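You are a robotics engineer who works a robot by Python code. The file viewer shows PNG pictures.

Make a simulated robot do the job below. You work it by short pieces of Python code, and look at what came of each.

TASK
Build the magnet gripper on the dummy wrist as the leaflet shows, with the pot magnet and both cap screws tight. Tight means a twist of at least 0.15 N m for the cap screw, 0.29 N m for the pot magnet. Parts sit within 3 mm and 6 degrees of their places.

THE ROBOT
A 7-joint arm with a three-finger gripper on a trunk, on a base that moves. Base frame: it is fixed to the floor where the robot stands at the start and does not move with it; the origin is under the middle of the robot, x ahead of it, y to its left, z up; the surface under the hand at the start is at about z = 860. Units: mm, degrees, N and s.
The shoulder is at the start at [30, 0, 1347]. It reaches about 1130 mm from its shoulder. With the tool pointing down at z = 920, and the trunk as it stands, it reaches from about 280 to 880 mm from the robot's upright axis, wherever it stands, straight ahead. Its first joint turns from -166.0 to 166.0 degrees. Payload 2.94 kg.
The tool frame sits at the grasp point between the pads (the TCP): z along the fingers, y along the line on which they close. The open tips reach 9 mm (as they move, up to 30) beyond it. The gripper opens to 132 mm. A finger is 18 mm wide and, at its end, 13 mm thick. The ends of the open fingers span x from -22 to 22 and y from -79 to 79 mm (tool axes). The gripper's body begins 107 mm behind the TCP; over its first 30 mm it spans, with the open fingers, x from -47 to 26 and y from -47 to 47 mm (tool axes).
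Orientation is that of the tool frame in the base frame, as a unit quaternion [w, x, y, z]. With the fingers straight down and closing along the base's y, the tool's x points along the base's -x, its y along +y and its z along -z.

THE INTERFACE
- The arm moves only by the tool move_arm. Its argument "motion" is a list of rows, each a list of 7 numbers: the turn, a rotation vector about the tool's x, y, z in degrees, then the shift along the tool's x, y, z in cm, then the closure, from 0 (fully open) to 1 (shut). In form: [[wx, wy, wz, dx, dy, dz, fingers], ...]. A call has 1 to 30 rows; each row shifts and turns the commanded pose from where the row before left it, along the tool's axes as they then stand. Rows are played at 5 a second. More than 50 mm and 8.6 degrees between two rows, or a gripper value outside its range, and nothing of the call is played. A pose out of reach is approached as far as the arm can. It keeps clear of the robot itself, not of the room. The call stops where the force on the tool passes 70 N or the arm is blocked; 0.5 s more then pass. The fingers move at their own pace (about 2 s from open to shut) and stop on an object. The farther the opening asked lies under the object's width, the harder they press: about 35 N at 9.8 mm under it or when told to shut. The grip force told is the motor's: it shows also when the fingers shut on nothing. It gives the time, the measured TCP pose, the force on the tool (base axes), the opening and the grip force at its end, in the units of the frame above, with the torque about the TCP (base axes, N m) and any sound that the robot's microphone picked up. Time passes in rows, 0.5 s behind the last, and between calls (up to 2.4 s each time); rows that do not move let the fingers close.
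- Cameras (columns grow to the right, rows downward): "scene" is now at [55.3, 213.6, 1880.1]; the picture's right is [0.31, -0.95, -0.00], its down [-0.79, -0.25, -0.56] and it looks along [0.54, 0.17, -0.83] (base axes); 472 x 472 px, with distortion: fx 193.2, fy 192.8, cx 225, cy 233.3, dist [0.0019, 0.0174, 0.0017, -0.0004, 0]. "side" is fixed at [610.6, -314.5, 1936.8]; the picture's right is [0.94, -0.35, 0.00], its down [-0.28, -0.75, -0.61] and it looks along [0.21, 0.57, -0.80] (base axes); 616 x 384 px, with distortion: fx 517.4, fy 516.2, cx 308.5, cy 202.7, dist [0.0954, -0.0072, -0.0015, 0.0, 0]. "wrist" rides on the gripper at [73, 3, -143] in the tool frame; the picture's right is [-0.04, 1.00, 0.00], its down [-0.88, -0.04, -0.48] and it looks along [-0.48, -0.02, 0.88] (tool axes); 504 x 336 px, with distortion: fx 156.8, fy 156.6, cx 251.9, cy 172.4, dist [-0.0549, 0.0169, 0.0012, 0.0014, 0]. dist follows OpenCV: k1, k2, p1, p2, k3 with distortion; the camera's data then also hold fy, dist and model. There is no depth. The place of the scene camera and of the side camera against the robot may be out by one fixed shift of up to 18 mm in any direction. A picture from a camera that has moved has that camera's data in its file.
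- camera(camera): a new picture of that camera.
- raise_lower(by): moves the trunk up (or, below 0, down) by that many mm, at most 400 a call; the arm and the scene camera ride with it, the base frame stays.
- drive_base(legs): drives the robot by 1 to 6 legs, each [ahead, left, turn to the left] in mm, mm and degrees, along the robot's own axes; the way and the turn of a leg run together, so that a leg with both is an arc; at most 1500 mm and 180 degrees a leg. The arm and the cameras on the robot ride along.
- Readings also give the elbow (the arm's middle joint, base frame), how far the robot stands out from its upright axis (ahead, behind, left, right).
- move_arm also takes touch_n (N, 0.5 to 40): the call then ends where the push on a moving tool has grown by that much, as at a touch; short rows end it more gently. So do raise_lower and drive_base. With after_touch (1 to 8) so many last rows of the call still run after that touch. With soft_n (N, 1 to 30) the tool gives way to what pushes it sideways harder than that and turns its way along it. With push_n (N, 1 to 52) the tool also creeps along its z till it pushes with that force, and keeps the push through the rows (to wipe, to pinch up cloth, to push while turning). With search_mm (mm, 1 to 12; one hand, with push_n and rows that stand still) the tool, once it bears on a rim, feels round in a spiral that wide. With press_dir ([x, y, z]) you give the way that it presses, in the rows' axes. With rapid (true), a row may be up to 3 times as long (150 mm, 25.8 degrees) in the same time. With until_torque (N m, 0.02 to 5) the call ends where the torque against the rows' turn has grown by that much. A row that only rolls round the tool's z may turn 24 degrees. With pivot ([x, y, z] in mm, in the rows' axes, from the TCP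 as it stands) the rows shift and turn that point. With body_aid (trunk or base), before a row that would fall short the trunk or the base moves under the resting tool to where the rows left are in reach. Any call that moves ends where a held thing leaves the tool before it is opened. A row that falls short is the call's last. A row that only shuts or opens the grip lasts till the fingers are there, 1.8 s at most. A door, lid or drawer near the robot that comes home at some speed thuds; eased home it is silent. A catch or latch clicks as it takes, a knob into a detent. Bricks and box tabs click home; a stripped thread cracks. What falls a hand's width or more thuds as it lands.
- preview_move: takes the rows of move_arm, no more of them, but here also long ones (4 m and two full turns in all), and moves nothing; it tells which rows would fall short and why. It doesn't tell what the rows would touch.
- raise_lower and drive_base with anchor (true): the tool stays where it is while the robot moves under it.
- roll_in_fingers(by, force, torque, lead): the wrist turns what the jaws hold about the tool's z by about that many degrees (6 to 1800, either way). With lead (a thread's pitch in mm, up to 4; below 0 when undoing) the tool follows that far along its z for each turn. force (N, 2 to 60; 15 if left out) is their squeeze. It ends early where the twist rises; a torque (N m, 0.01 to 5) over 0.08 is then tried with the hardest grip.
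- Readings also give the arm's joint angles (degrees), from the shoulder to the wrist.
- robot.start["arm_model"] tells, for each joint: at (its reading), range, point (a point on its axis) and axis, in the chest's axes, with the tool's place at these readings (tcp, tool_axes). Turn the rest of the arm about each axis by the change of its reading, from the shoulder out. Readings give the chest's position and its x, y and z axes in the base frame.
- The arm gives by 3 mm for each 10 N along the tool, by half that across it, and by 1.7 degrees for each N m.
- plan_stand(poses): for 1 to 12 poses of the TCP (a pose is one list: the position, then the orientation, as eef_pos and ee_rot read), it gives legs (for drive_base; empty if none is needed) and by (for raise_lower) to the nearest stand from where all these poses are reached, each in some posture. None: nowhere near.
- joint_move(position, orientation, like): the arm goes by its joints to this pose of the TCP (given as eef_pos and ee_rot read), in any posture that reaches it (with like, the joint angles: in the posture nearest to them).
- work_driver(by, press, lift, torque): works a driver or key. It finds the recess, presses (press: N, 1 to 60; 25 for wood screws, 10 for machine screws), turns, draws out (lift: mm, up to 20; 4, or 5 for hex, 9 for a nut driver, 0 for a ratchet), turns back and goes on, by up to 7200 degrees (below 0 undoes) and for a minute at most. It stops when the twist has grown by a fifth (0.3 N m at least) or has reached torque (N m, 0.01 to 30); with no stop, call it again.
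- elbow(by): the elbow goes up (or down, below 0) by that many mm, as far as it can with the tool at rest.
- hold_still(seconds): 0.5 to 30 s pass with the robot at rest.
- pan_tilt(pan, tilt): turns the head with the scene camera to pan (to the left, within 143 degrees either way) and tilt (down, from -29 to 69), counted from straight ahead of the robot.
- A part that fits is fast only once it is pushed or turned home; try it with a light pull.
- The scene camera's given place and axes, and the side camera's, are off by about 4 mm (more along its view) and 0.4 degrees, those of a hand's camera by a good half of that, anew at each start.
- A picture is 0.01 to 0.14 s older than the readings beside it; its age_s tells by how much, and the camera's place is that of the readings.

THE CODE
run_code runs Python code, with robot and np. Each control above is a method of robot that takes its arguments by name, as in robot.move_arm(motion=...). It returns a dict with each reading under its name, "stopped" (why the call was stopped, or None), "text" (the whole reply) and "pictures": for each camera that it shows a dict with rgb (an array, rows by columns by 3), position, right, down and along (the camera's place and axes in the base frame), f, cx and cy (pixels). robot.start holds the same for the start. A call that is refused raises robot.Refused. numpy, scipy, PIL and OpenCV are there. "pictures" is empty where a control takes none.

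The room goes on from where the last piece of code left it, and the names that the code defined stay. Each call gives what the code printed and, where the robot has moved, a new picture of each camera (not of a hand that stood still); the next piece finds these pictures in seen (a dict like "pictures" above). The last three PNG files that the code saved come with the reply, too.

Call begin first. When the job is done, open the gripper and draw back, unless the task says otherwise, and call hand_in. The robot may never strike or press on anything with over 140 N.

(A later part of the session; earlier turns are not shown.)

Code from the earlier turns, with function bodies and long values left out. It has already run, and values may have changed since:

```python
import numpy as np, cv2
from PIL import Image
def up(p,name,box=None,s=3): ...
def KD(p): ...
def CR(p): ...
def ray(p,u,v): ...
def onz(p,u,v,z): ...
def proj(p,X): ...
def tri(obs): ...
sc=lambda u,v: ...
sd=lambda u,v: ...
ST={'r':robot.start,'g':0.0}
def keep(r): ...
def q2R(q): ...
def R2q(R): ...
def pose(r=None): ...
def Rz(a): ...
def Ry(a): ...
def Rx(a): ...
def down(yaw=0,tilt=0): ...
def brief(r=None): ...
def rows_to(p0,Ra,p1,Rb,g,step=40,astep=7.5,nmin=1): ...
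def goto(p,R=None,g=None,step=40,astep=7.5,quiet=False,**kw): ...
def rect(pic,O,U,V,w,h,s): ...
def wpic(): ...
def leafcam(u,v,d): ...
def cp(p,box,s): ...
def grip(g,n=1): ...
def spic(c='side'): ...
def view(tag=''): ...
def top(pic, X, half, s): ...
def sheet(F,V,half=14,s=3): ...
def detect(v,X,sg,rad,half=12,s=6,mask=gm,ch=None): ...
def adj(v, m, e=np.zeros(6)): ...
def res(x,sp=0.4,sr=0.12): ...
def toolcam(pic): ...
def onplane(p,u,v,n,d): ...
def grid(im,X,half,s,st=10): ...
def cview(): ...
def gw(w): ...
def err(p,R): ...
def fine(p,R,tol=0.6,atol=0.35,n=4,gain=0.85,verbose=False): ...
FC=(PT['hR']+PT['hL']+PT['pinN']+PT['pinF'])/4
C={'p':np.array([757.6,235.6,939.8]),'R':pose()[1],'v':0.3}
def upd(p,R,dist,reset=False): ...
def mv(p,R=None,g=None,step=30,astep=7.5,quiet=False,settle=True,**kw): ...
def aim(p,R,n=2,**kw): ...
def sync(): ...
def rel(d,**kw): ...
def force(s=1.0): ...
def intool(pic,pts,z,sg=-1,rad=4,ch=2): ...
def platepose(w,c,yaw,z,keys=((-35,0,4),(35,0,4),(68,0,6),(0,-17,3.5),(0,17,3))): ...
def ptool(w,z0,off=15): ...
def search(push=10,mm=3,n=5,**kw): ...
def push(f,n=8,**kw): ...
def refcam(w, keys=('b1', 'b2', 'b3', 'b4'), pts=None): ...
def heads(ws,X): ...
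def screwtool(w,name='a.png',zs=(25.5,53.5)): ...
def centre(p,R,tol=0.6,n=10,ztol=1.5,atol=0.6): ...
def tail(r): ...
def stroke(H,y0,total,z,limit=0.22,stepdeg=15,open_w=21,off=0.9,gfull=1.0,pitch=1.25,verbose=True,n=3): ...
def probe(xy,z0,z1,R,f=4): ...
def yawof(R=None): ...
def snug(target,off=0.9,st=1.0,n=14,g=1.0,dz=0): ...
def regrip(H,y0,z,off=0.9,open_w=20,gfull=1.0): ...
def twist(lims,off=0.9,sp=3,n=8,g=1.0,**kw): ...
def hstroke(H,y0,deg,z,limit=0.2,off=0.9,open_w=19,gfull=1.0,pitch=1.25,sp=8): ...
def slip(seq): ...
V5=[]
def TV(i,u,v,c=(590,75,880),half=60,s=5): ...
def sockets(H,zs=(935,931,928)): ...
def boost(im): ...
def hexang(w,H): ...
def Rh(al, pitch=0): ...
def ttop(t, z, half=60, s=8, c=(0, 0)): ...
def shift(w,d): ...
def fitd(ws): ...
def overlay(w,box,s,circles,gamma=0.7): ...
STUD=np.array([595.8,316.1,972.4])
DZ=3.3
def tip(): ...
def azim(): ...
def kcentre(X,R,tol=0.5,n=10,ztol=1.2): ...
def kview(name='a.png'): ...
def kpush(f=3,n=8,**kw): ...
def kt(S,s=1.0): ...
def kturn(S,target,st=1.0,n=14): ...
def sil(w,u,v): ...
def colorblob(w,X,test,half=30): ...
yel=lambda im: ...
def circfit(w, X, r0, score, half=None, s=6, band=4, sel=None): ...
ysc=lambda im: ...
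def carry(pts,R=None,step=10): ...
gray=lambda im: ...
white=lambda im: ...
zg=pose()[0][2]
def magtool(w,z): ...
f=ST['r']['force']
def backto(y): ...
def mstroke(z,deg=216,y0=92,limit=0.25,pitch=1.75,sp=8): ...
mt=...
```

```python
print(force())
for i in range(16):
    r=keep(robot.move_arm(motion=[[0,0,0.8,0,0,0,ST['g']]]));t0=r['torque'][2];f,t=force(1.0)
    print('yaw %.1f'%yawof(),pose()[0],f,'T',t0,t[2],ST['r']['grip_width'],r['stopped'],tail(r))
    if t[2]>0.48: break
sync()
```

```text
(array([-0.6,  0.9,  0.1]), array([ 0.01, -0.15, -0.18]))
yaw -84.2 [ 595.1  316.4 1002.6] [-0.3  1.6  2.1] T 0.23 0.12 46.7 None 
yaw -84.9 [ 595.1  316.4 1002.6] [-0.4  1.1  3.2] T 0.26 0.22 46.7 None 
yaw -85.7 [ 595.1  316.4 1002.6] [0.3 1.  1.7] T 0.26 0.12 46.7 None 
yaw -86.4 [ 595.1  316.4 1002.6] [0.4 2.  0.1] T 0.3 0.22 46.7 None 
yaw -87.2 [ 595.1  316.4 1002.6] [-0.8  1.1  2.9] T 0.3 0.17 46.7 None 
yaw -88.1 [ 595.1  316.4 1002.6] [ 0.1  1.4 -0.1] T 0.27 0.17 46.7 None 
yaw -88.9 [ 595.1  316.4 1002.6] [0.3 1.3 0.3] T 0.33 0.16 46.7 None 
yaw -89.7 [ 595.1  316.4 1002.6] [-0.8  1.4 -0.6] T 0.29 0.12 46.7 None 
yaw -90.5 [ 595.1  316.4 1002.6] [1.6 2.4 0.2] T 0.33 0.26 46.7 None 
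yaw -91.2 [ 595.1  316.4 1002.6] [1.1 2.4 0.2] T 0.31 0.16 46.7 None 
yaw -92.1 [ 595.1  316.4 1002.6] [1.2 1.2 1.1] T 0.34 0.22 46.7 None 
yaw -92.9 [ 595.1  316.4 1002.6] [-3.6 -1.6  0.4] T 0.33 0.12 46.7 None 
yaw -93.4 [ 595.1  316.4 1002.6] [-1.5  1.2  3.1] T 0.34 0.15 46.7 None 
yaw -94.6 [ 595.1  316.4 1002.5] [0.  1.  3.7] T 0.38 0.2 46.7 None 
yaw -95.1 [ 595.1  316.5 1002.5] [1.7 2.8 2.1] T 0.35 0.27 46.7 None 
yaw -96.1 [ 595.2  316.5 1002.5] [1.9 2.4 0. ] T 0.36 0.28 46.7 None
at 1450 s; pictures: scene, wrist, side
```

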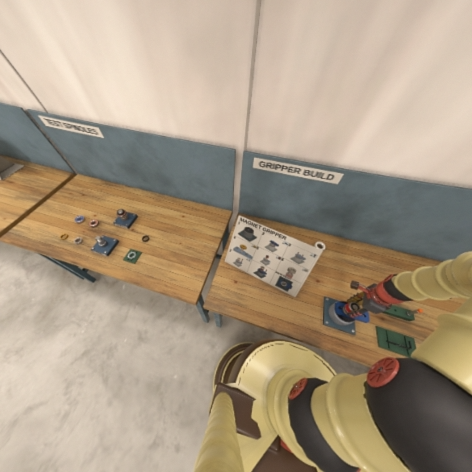

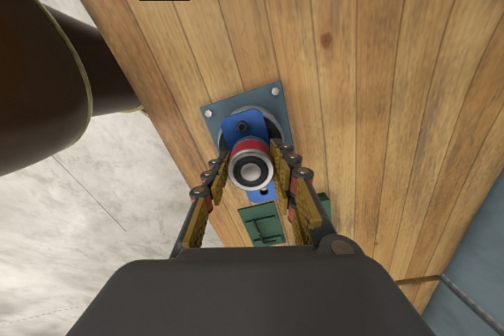

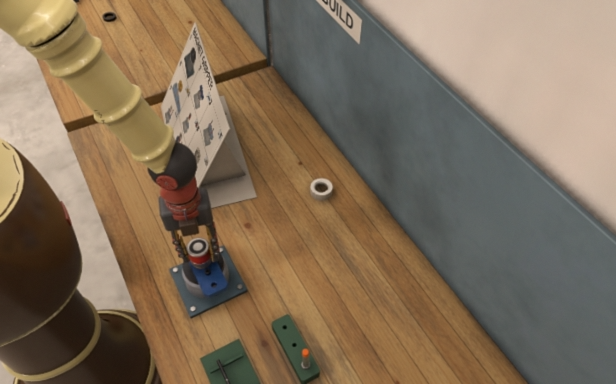

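```python
hist=[]
for i in range(22):
    r=keep(robot.move_arm(motion=[[0,0,1.5,0,0,0,ST['g']]]));t0=r['torque'][2];f,t=force(0.6)
    print('yaw %.1f'%yawof(),pose()[0],f,'T',t0,t[2],ST['r']['grip_width'],r['stopped'],tail(r));hist.append(t0)
    if np.mean(hist[-2:])>0.54: break
sync()
```

```text
yaw -97.5 [ 595.2  316.5 1002.5] [0.5 1.  2.4] T 0.42 0.18 46.7 None 
yaw -99.2 [ 595.2  316.6 1002.5] [ 2.5 -1.4  0.1] T 0.43 0.3 46.7 None 
yaw -100.3 [ 595.2  316.6 1002.5] [0.3 1.1 0. ] T 0.45 0.24 46.7 None 
yaw -101.9 [ 595.2  316.6 1002.6] [ 0.   1.4 -0.9] T 0.46 0.21 46.7 None 
yaw -103.4 [ 595.2  316.5 1002.6] [2.2 2.2 0.1] T 0.44 0.38 46.7 None 
yaw -104.6 [ 595.3  316.5 1002.6] [0.4 1.2 0. ] T 0.52 0.25 46.7 None 
yaw -106.1 [ 595.3  316.5 1002.6] [1.  1.4 1.4] T 0.52 0.4 46.7 None 
yaw -108.0 [ 595.3  316.5 1002.6] [-0.6  2.9  1.5] T 0.45 0.36 46.7 None 
yaw -109.4 [ 595.4  316.7 1002.6] [-2.4 -0.3  0.5] T 0.46 0.27 46.7 None 
yaw -110.8 [ 595.3  316.6 1002.6] [ 1.4 -0.3  2.5] T 0.56 0.44 46.7 None 
yaw -112.2 [ 595.3  316.5 1002.6] [0.4 1.4 0.4] T 0.6 0.46 46.7 None
at 1462 s; pictures: scene, wrist, side
```

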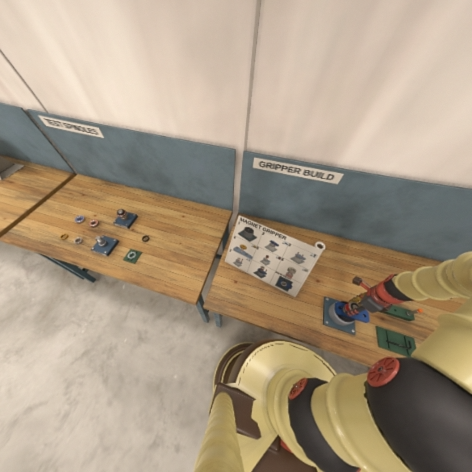

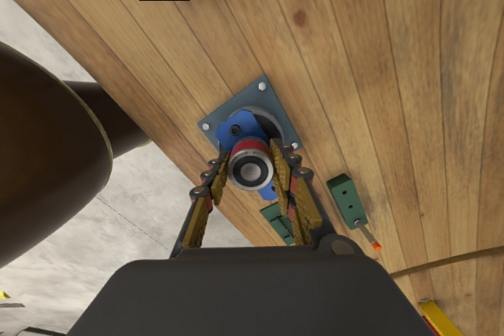

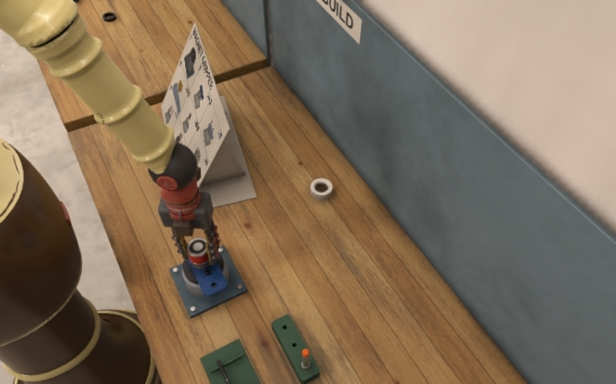

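```python
grip(gw(62));sync();brief()
rel([0,0,20],step=4,quiet=True);mv([596,316,1075],step=12,quiet=True)
mv([640,230,1085],down(-30),g=gw(110),quiet=True,step=20)
w,n=refcam(cview());V9=[w]
R=Rh(60,25);p=np.array([640,215,1030.])
print(robot.preview_move(motion=rows_to(C['p'],C['R'],p,R,0.2,step=20,astep=6))['text'])
```

```text
t 1462.3 p [ 594.8  316.6 1002. ] yaw -113.2 z [-0.001, 0.002, -1.0] F [0.4, 0.3, 0.4] T [0.01, 0.01, 0.02] w 61.6 ff 0.2 stop None
every row is in reach
at 1470 s; pictures: scene, wrist, side
```

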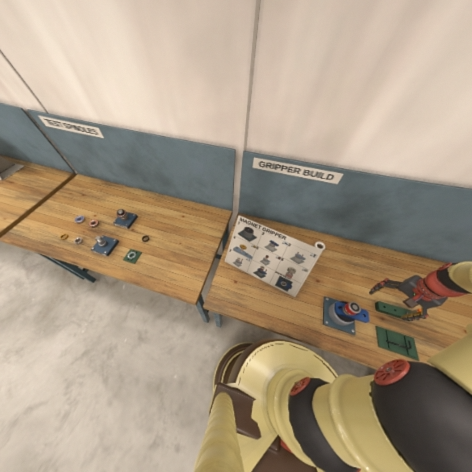

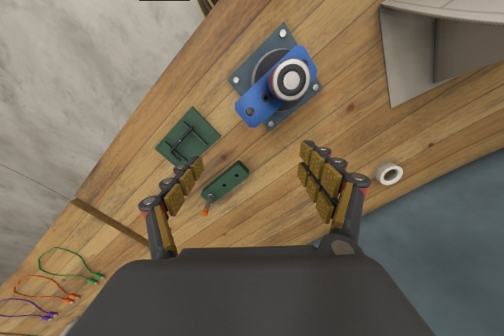

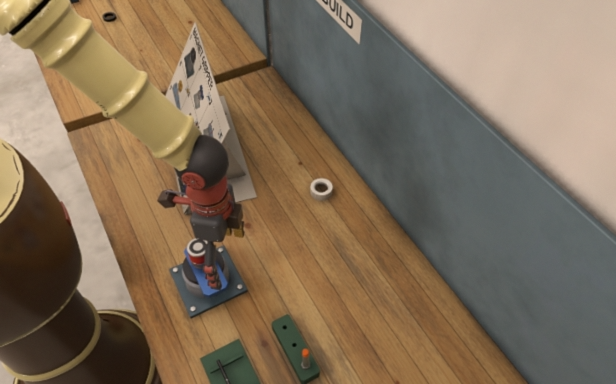

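```python
grip(gw(8));sync()
mv([655,225,1050],Rh(60,35),step=15,astep=5)
mv([650,230,1005],Rh(60,10),step=10,astep=4,touch_n=8)
w=shift(cview(),DZ);V9.append(w)
Image.fromarray(overlay(w,(150,50,290,200),8,[(FC+[0,0,14],21),(FC+[0,0,22],21),(FC+[0,0,70],23.3)]).transpose(1,0,2)[::-1]).save('a.png')
Image.fromarray(overlay(w,(150,50,290,200),8,[]).transpose(1,0,2)[::-1]).save('b.png')
```

```text
t 1474.8 p [ 658.1  225.5 1050.3] yaw -29.8 z [0.414, 0.705, -0.576] F [0.2, 0.0, -0.1] T [-0.03, 0.01, 0.01] w 9.1 ff 0.1 stop None
t 1477.6 p [ 651.1  230.  1005.5] yaw -30.7 z [0.491, 0.853, -0.177] F [0.1, 0.8, -0.6] T [0.03, -0.01, -0.03] w 9.1 ff 0.0 stop None
at 1479 s; pictures: scene, wrist, side, a.png, b.png
```

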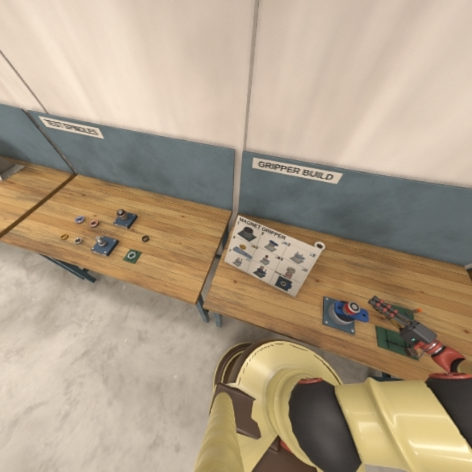

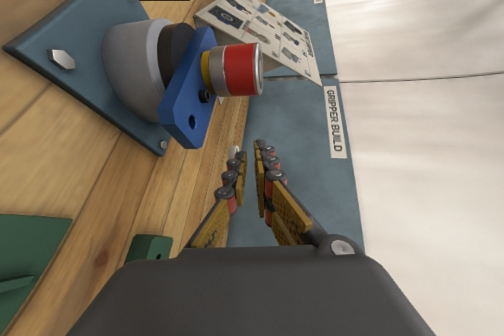

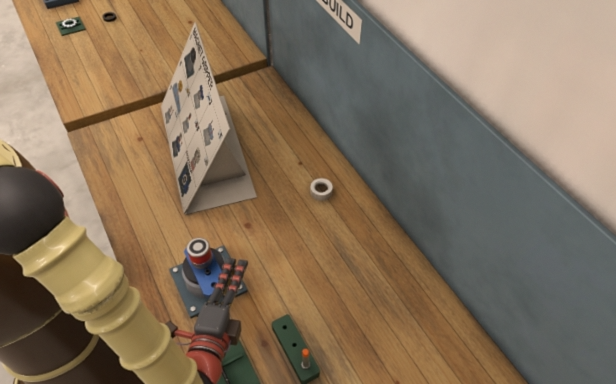

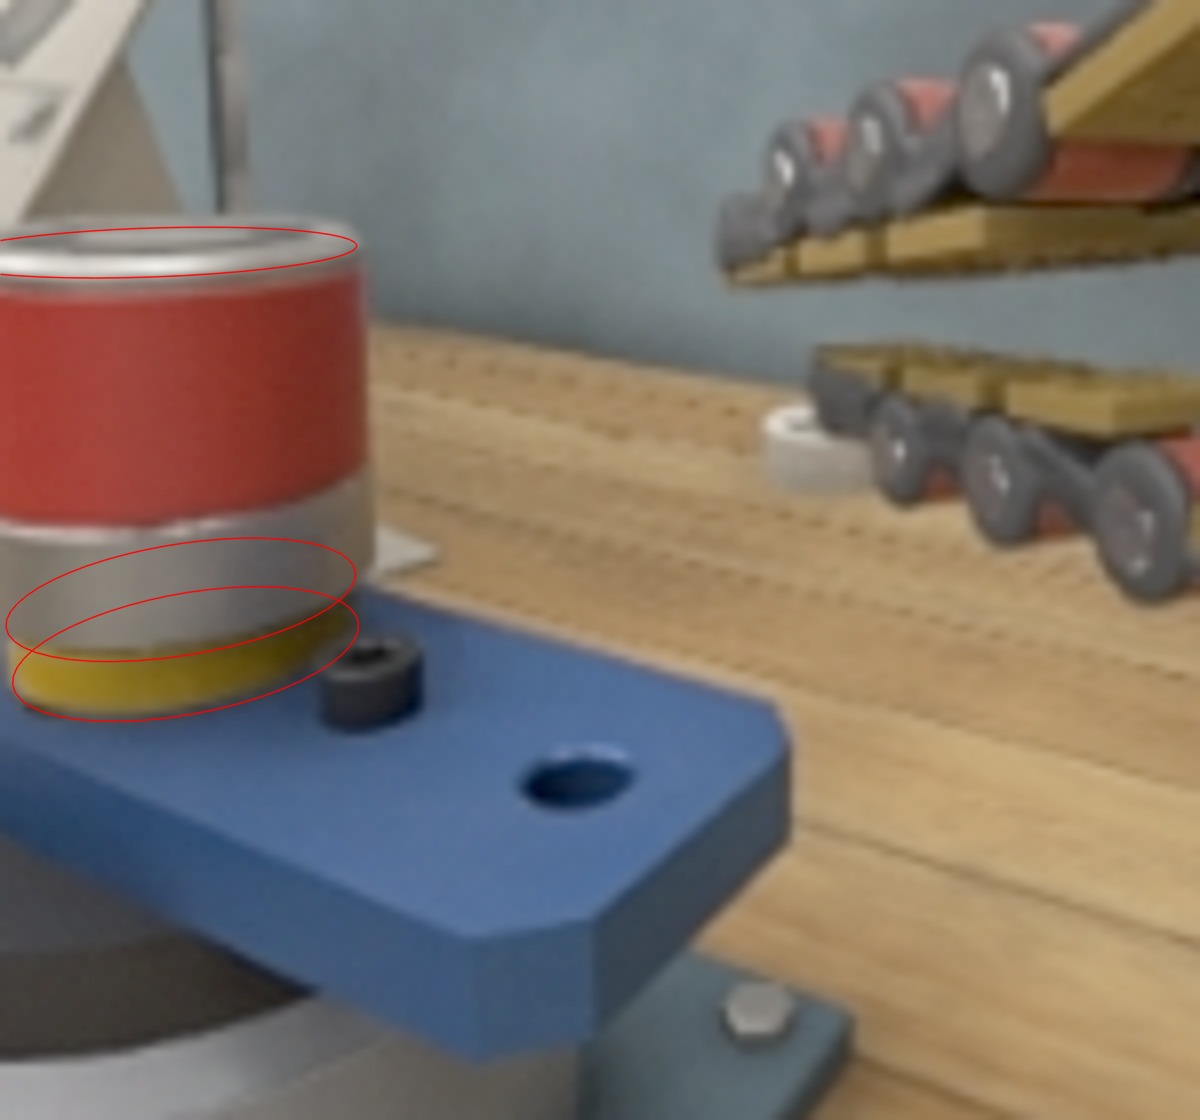

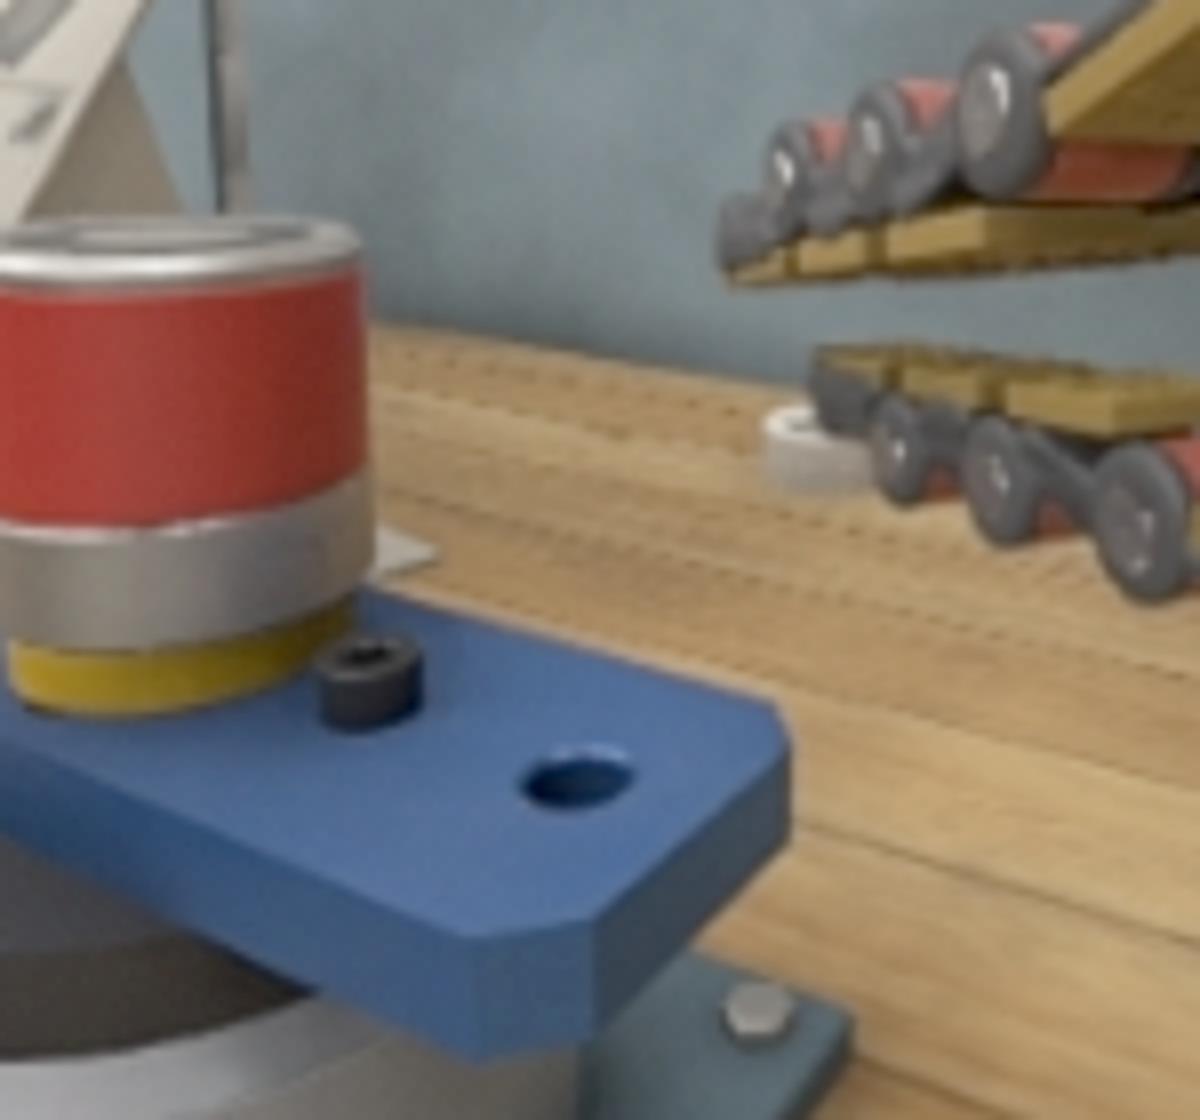

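```python
mv([660,225,1060],Rh(60,40),step=12,astep=5,quiet=True)
mv([700,250,1090],down(-30),step=15,astep=6,quiet=True)
RG=np.array([941.5,475.2,880.5]);Rg=down(8.35)
mv([900,440,1020],Rg,g=gw(76),step=25,quiet=True)
mv([RG[0],RG[1],935],Rg,step=12)
w=cview();print(circfit(w,RG,29,white,sel=lambda a:a<100 or a>260))
r=mv([RG[0],RG[1],896],Rg,step=4,touch_n=5)
centre([RG[0],RG[1],892.5],Rg,tol=1.0,n=4,ztol=1.0,atol=0.4)
grip(gw(63));grip(gw(46),2);brief();print(force());sync()
zr=pose()[0][2]-880.5
wr0=wpic()
r=rel([0,0,8],step=1.5);wr1=wpic();print(force())
def ringtool(w): return circfit(toolcam(w),np.array([0,0,zr]),29,white,band=3,sel=lambda a:100<a<260 or 60<a<80 or 280<a<300)
print(ringtool(wr0),ringtool(wr1))
Image.fromarray(np.hstack([ttop(toolcam(i),zr,40,10) for i in (wr0,wr1)])).save('a.png')
```

```text
t 1491.3 p [941.9 476.2 935.2] yaw 8.1 z [0.0, 0.0, -1.0] F [0.0, -0.3, -0.4] T [0.02, 0.01, 0.01] w 76.2 ff 0.0 stop None
(array([943.23, 474.53, 880.5 ]), np.float64(57.82), np.float64(0.06))
t 1495.1 p [941.3 475.3 897.3] yaw 8.8 z [-0.0, 0.002, -1.0] F [-0.2, 0.1, 0.4] T [0.0, -0.02, -0.01] w 76.2 ff 0.2 stop None
centre 4 tries, err [ 1.2 -0.5 -0.7] [-0.11 -0.12 -0.03]
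t 1502.8 p [939.9 476.1 893.6] yaw 8.4 z [0.002, -0.002, -1.0] F [0.2, 0.3, 2.6] T [-0.03, 0.0, 0.02] w 56.6 ff 34.6 stop None
(array([0.4, 0.7, 2.3]), array([-0.02,  0.  ,  0.  ]))
t 1505.5 p [941.5 474.5 902.6] yaw 8.4 z [0.002, -0.002, -1.0] F [-0.6, -0.7, 0.3] T [0.03, -0.01, -0.03] w 56.6 ff 34.1 stop None
(array([-0.5, -0.6, -0.3]), array([ 0.  ,  0.02, -0.01]))
(array([-1.33,  0.05, 13.1 ]), np.float64(57.74), np.float64(0.1)) (array([-1.31,  0.05, 13.1 ]), np.float64(57.7), np.float64(0.1))
at 1507 s; pictures: scene, wrist, side, a.png
```

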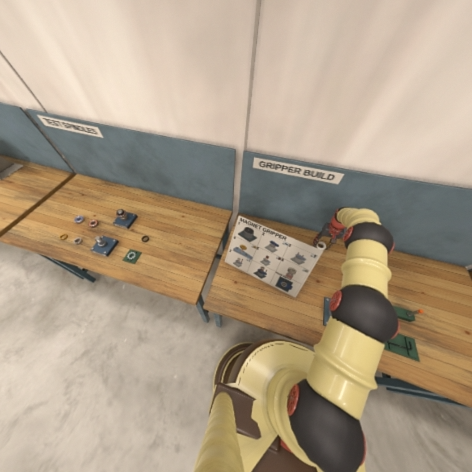

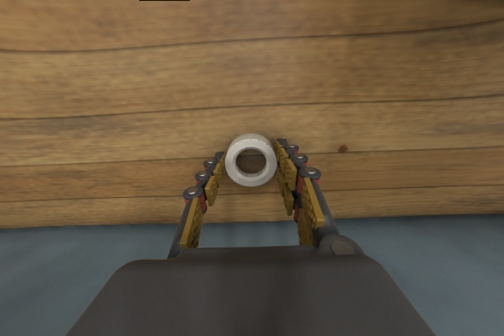

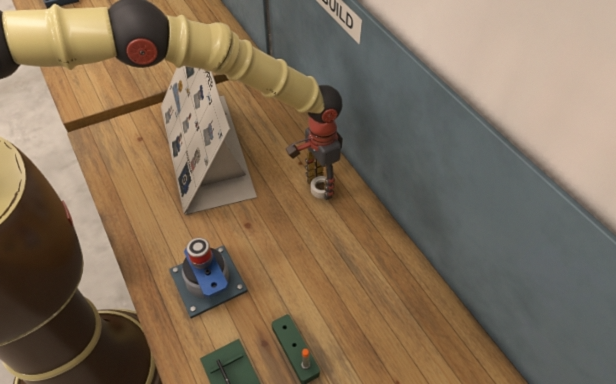

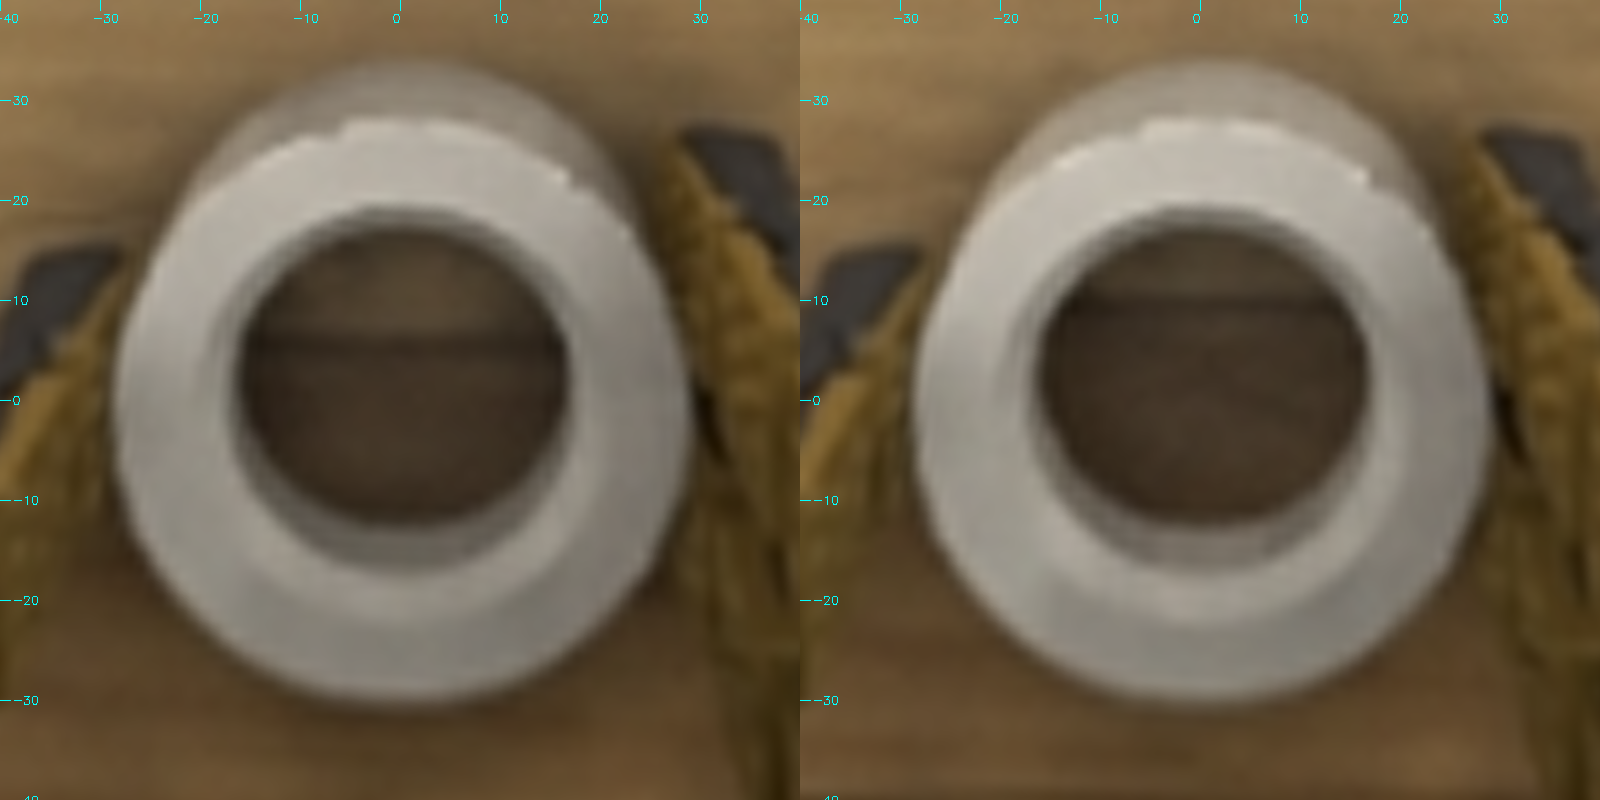

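```python
RT=np.array([-1.3,0.05,0]);Rs=down(8.35)
tp=STUD-Rs@RT
ok=carry([[935,470,950]],step=5) and carry([[860,390,1090]],step=10) and carry([[tp[0],tp[1],1090]],Rs,step=12)
print(ringtool(wpic()))
if ok:
    mv([tp[0],tp[1],1055],Rs,step=5)
    centre([tp[0],tp[1],1049],Rs,tol=0.7,n=6,atol=0.4)
    r=mv([tp[0],tp[1],1025],Rs,step=1,touch_n=4);print(force(),pose()[0]-tp)
w=wpic();print(ringtool(w));Image.fromarray(ttop(toolcam(w),zr,45,10)).save('a.png')
```

```text
t 1509.9 p [937.  468.1 949. ] yaw 8.4 z [0.002, -0.002, -1.0] F [0.1, -0.7, -0.4] T [0.02, 0.01, 0.01] w 56.6 ff 34.3 stop None
t 1514.5 p [ 861.2  389.1 1090.8] yaw 8.4 z [0.002, -0.002, -1.0] F [-0.6, 0.0, -0.7] T [0.0, 0.01, 0.01] w 56.6 ff 35.0 stop None
t 1520.3 p [ 594.6  317.5 1087.4] yaw 8.3 z [-0.0, 0.006, -1.0] F [-0.3, -0.4, 0.3] T [-0.01, 0.03, 0.03] w 56.6 ff 35.1 stop None
(array([-1.24,  0.12, 13.1 ]), np.float64(57.63), np.float64(0.15))
t 1522.6 p [ 592.9  316.5 1055.7] yaw 8.4 z [0.0, 0.0, -1.0] F [1.2, 0.0, 0.4] T [-0.02, 0.03, -0.02] w 56.6 ff 34.6 stop None
centre 5 tries, err [ 0.02 -0.44 -0.2 ] [ 0.11  0.12 -0.03]
t 1530.9 p [ 595.3  316.6 1043.2] yaw 8.4 z [0.002, -0.002, -1.0] F [-0.5, -0.7, -1.4] T [0.06, -0.03, -0.01] w 56.6 ff 34.2 stop stopped in row 9: the force on the tool changed by as much as was asked; the commanded pose now lies on the row's line, as far along as the tool got
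(array([-0.1, -0.1,  0.2]), array([-0.01, -0.02,  0.02])) [ 0.58  0.64 70.8 ]
(array([-1.26,  0.1 , 13.1 ]), np.float64(57.66), np.float64(0.15))
at 1532 s; pictures: scene, wrist, side, a.png
```

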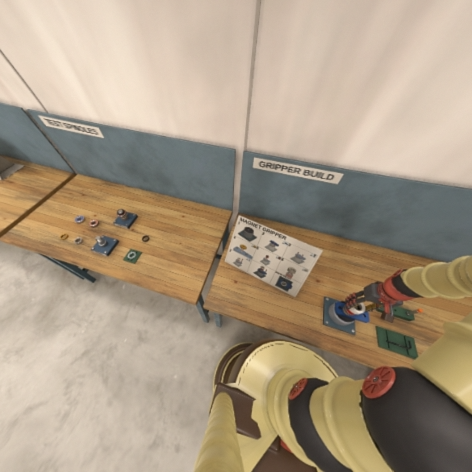

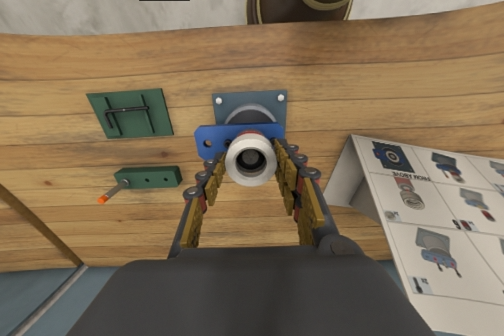

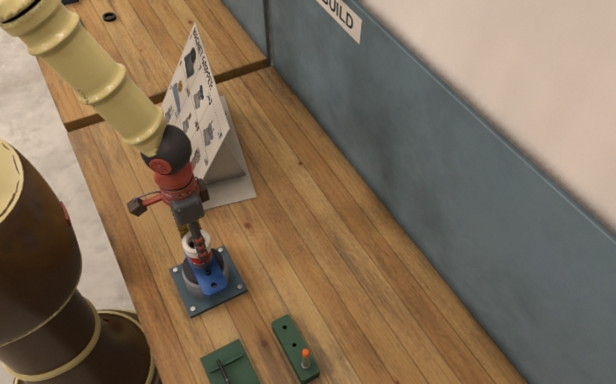

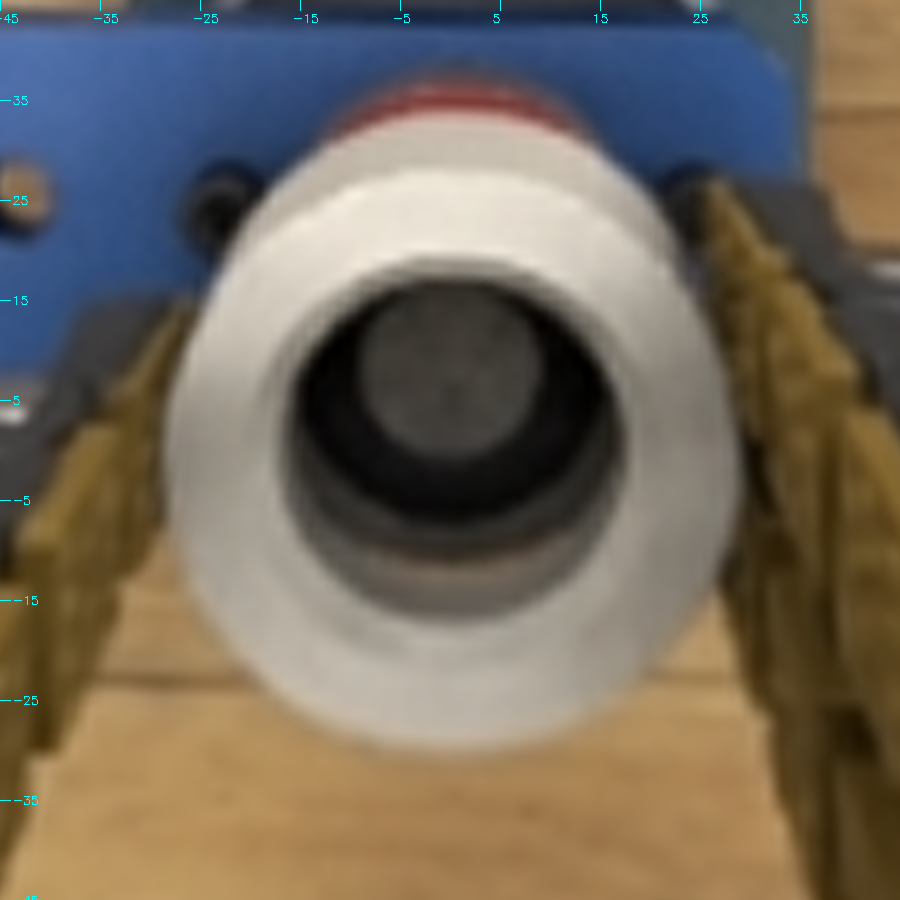

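```python
r=search(15,2.5)
print(force(),pose()[0]-tp)
w=wpic();print(ringtool(w));Image.fromarray(ttop(toolcam(w),zr,45,10)).save('a.png')
```

```text
heard: snap
stopped in row 5: it sank and bears again, or is held from two sides; the commanded pose is now the measured one
t 1534.2 p [ 594.4  315.3 1034.5] yaw 8.4 z [-0.004, -0.004, -1.0] F [-1.5, 2.0, 3.6] T [0.02, -0.05, 0.04] w 56.6 ff 34.5 stop stopped in row 5: it sank and bears again, or is held from two sides; the commanded pose is now the measured one
(array([0.4, 1.5, 2. ]), array([0.02, 0.  , 0.01])) [-0.12 -0.56 62.1 ]
(array([-1.2 ,  0.12, 13.1 ]), np.float64(57.62), np.float64(0.09))
at 1535 s; pictures: scene, wrist, side, a.png
```

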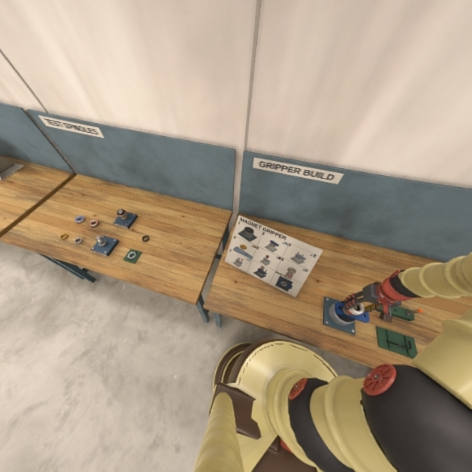

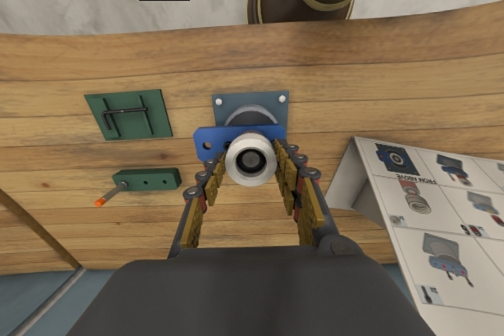

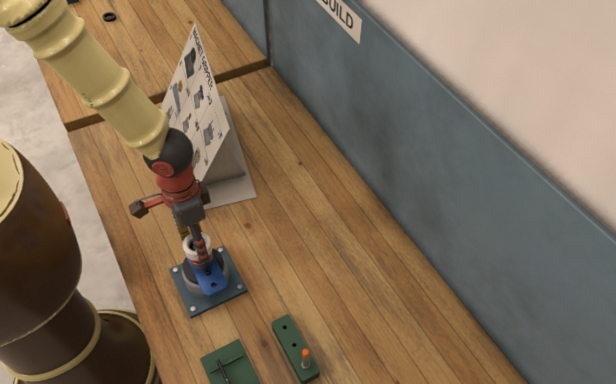

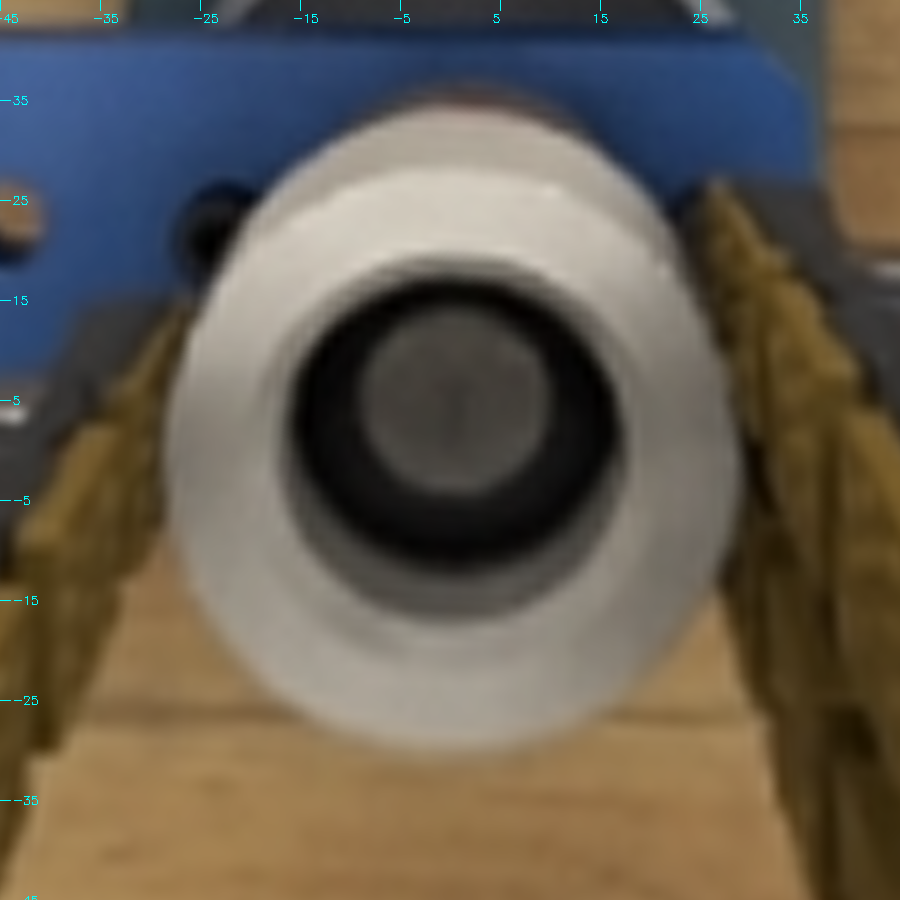

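```python
r=push(20,n=8);print(tail(r));print(force(),ringtool(wpic()))
def unload(target,maxn=14):
    for i in range(maxn):
        fz=force(0.6)[0][2]
        if fz<target: break
        r=keep(robot.move_arm(motion=[[0,0,0,0,0,-min(0.25,max(0.05,(fz-target)*0.025)),ST['g']]]));print(pose()[0],r['force'],tail(r))
        if pose()[0][2]>zref+2.5: print('it rose');break
zref=pose()[0][2]
unload(-2.5);print(force(),pose()[0][2]-zref,ringtool(wpic()))
```

```text
t 1537.0 p [ 594.4  315.3 1034.4] yaw 8.4 z [-0.006, -0.004, -1.0] F [-4.6, 0.6, 19.8] T [0.09, 0.06, 0.01] w 56.6 ff 34.7 stop None

(array([-4.5,  2.2, 19.8]), array([0.09, 0.06, 0.07])) (array([-1.2 ,  0.12, 13.1 ]), np.float64(57.61), np.float64(0.14))
[ 594.4  315.3 1034.4] [-2.5, -0.4, 12.4] 
[ 594.4  315.3 1034.5] [-1.6, 0.1, 4.5] 
[ 594.4  315.3 1034.5] [-2.7, -1.4, 3.7] 
[ 594.5  315.3 1034.5] [-3.2, -0.4, -2.0] 
(array([-2.9, -0.8, -3.2]), array([-0.03,  0.03,  0.02])) 0.09999999999990905 (array([-1.15,  0.1 , 13.1 ]), np.float64(57.69), np.float64(0.14))
at 1544 s; pictures: scene, wrist, side
```

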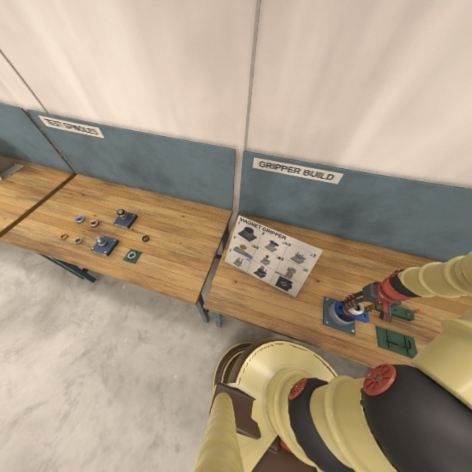

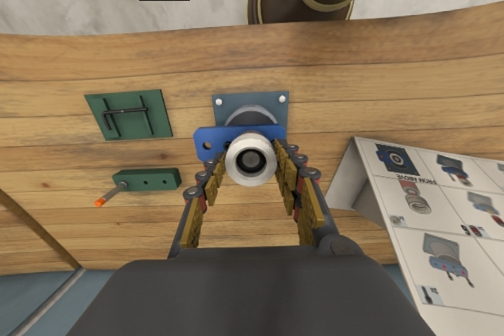

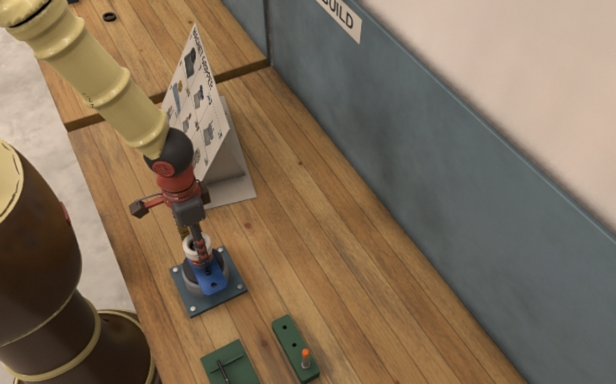

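```python
grip(gw(72));sync();brief()
rel([0,0,15],step=4,quiet=True);mv([596,316,1095],step=12,quiet=True)
V10=[]
for q,y in [([780,90,1050],8.35),([805,45,1020],8.35),([745,-10,1020],-81.65),([740,40,1020],-81.65)]:
    r=mv(q,down(y),g=gw(60),step=22,quiet=True);V10.append(cview())
    if r['stopped']: brief();break
SN=np.array([738,38,957.])
Image.fromarray(np.vstack([np.hstack([grid(top(v,SN,25,9),SN,25,9) for v in V10]),np.hstack([grid(top(v,SN-[0,0,69],25,9),SN,25,9) for v in V10])])).save('a.png')
up(V5[5],'b.png',(50,80,180,200),8)
```

```text
t 1544.6 p [ 596.9  315.6 1036. ] yaw 8.5 z [-0.008, -0.005, -1.0] F [0.2, 0.2, 0.3] T [0.03, 0.03, 0.0] w 72.1 ff 0.1 stop None
at 1561 s; pictures: scene, wrist, side, a.png, b.png
```

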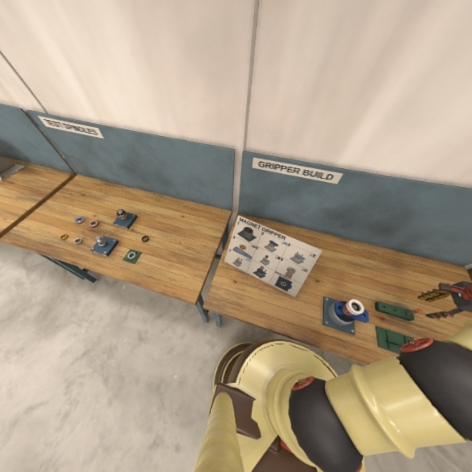

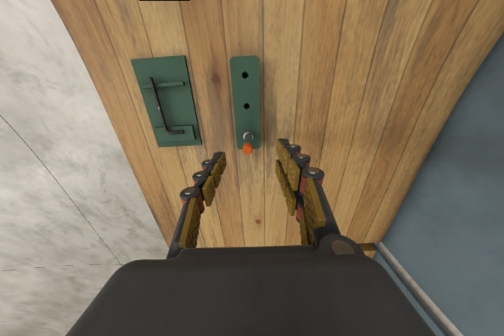

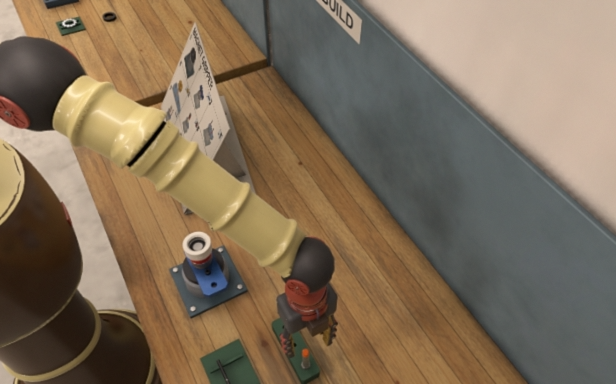

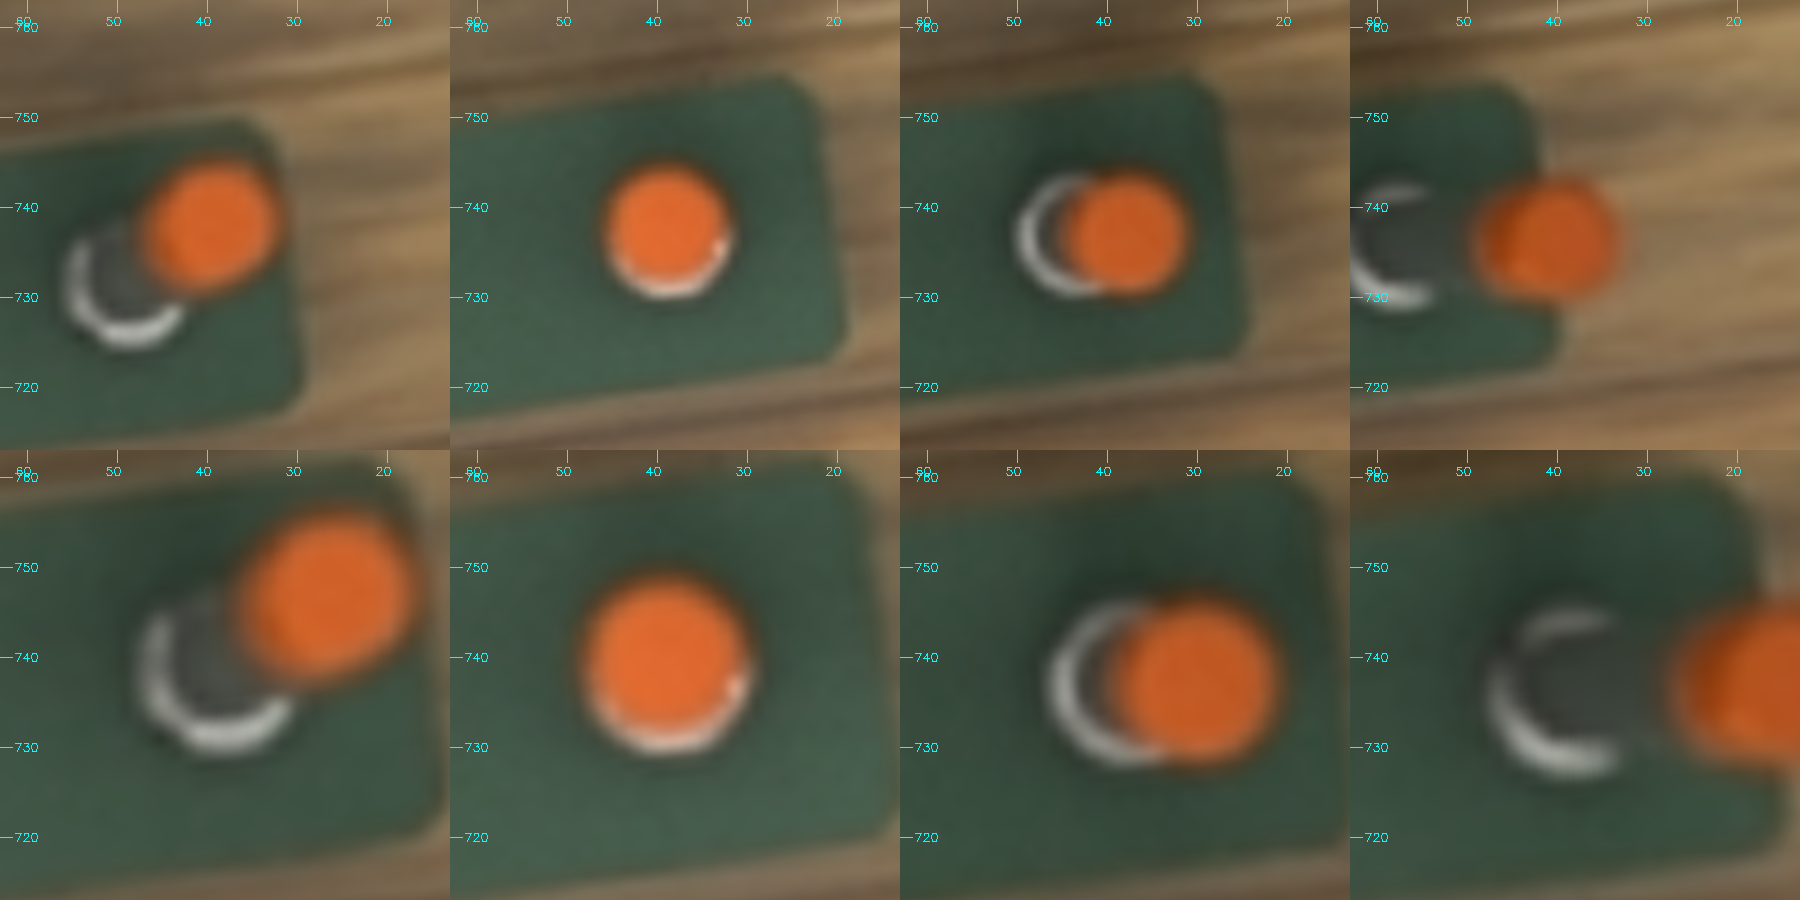

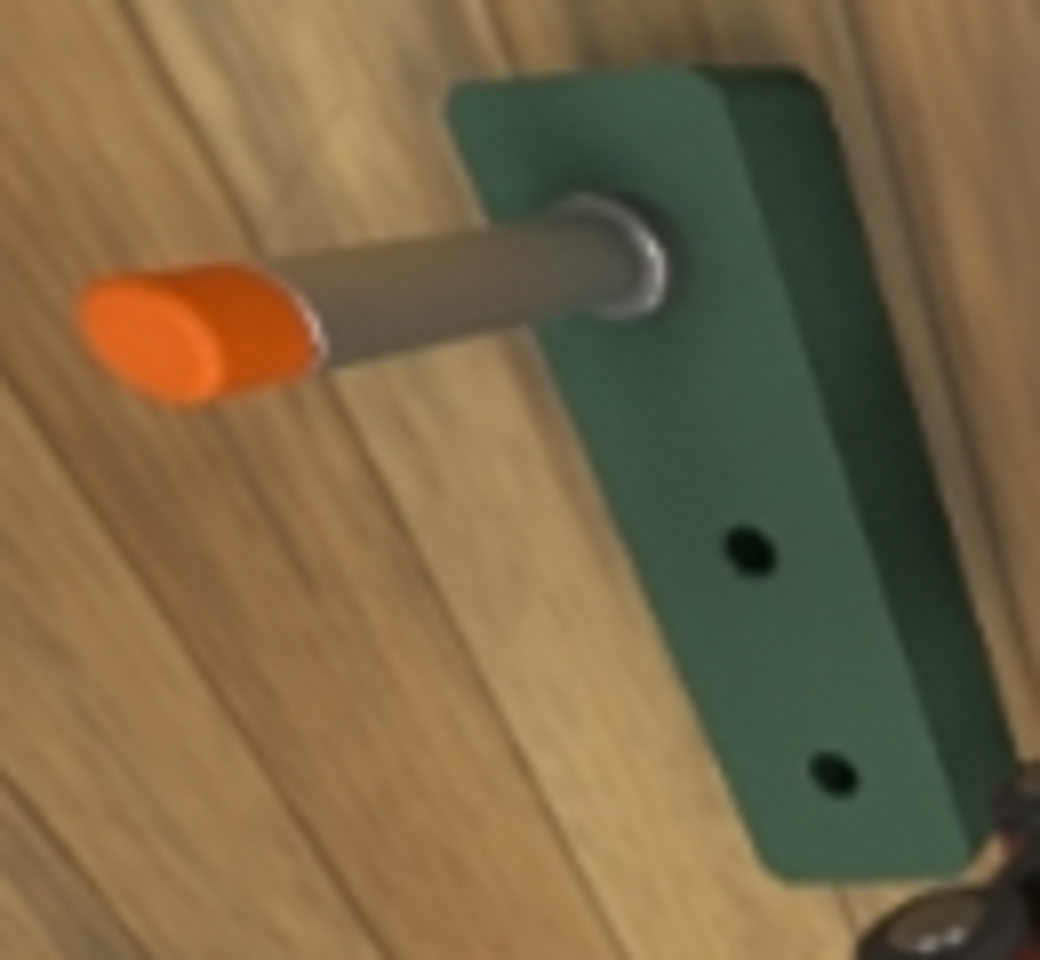

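```python
SN=np.array([737.6,38.3,957.]);Rg=down(-81.65)
tp=SN-Rg@np.array([0,0.9,0])
mv([tp[0],tp[1],1000],Rg,g=gw(30),step=10,quiet=True)
r=mv([tp[0],tp[1],942],Rg,step=5,touch_n=5)
centre([tp[0],tp[1],939],Rg,tol=0.8,n=6,ztol=1.0,atol=0.4)
grip(gw(19));ws_=wpic();grip(1.0,2);brief();print(force());sync()
zs=pose()[0][2];ws0=wpic()
r=rel([0,0,10],step=1.5)
if not r['stopped']: r=rel([0,0,20],step=2.5)
if not r['stopped']: r=rel([0,0,20],step=4)
ws1=wpic()
Image.fromarray(np.hstack([np.array(Image.fromarray(i['rgb']).crop((222,120,282,210)).resize((600,900),Image.BICUBIC)) for i in (ws_,ws0,ws1)])).save('a.png')
sp=spic();u,v=proj(sp,pose()[0]+[0,0,-30])[0];up(sp,'b.png',(int(u-40),int(v-40),int(u+40),int(v+40)),10)
```

```text
t 1565.4 p [735.9  38.1 943.4] yaw -81.7 z [0.003, -0.003, -1.0] F [-0.9, 0.5, -0.3] T [-0.02, 0.02, -0.03] w 29.9 ff 0.0 stop None
centre 2 tries, err [ 0.21  0.67 -0.5 ] [0.15 0.17 0.07]
t 1570.7 p [735.8  38.1 938.9] yaw -81.7 z [0.002, -0.001, -1.0] F [0.4, -0.2, -0.6] T [0.04, 0.01, -0.01] w 10.8 ff 35.1 stop None
(array([-0.4,  0.3, -0.5]), array([0.05, 0.02, 0.  ]))
t 1573.4 p [736.3  37.5 948.4] yaw -81.7 z [-0.0, 0.003, -1.0] F [0.0, 1.7, -1.0] T [0.13, -0.05, 0.0] w 10.8 ff 34.6 stop None
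t 1575.9 p [737.   38.7 967.4] yaw -81.7 z [-0.001, -0.004, -1.0] F [0.4, 0.5, -0.6] T [-0.01, -0.02, 0.0] w 10.8 ff 34.6 stop None
t 1577.9 p [736.5  37.1 987.7] yaw -81.7 z [-0.003, -0.003, -1.0] F [0.5, 0.9, -0.2] T [-0.02, -0.01, 0.01] w 10.8 ff 34.4 stop None
at 1578 s; pictures: scene, wrist, side, a.png, b.png
```

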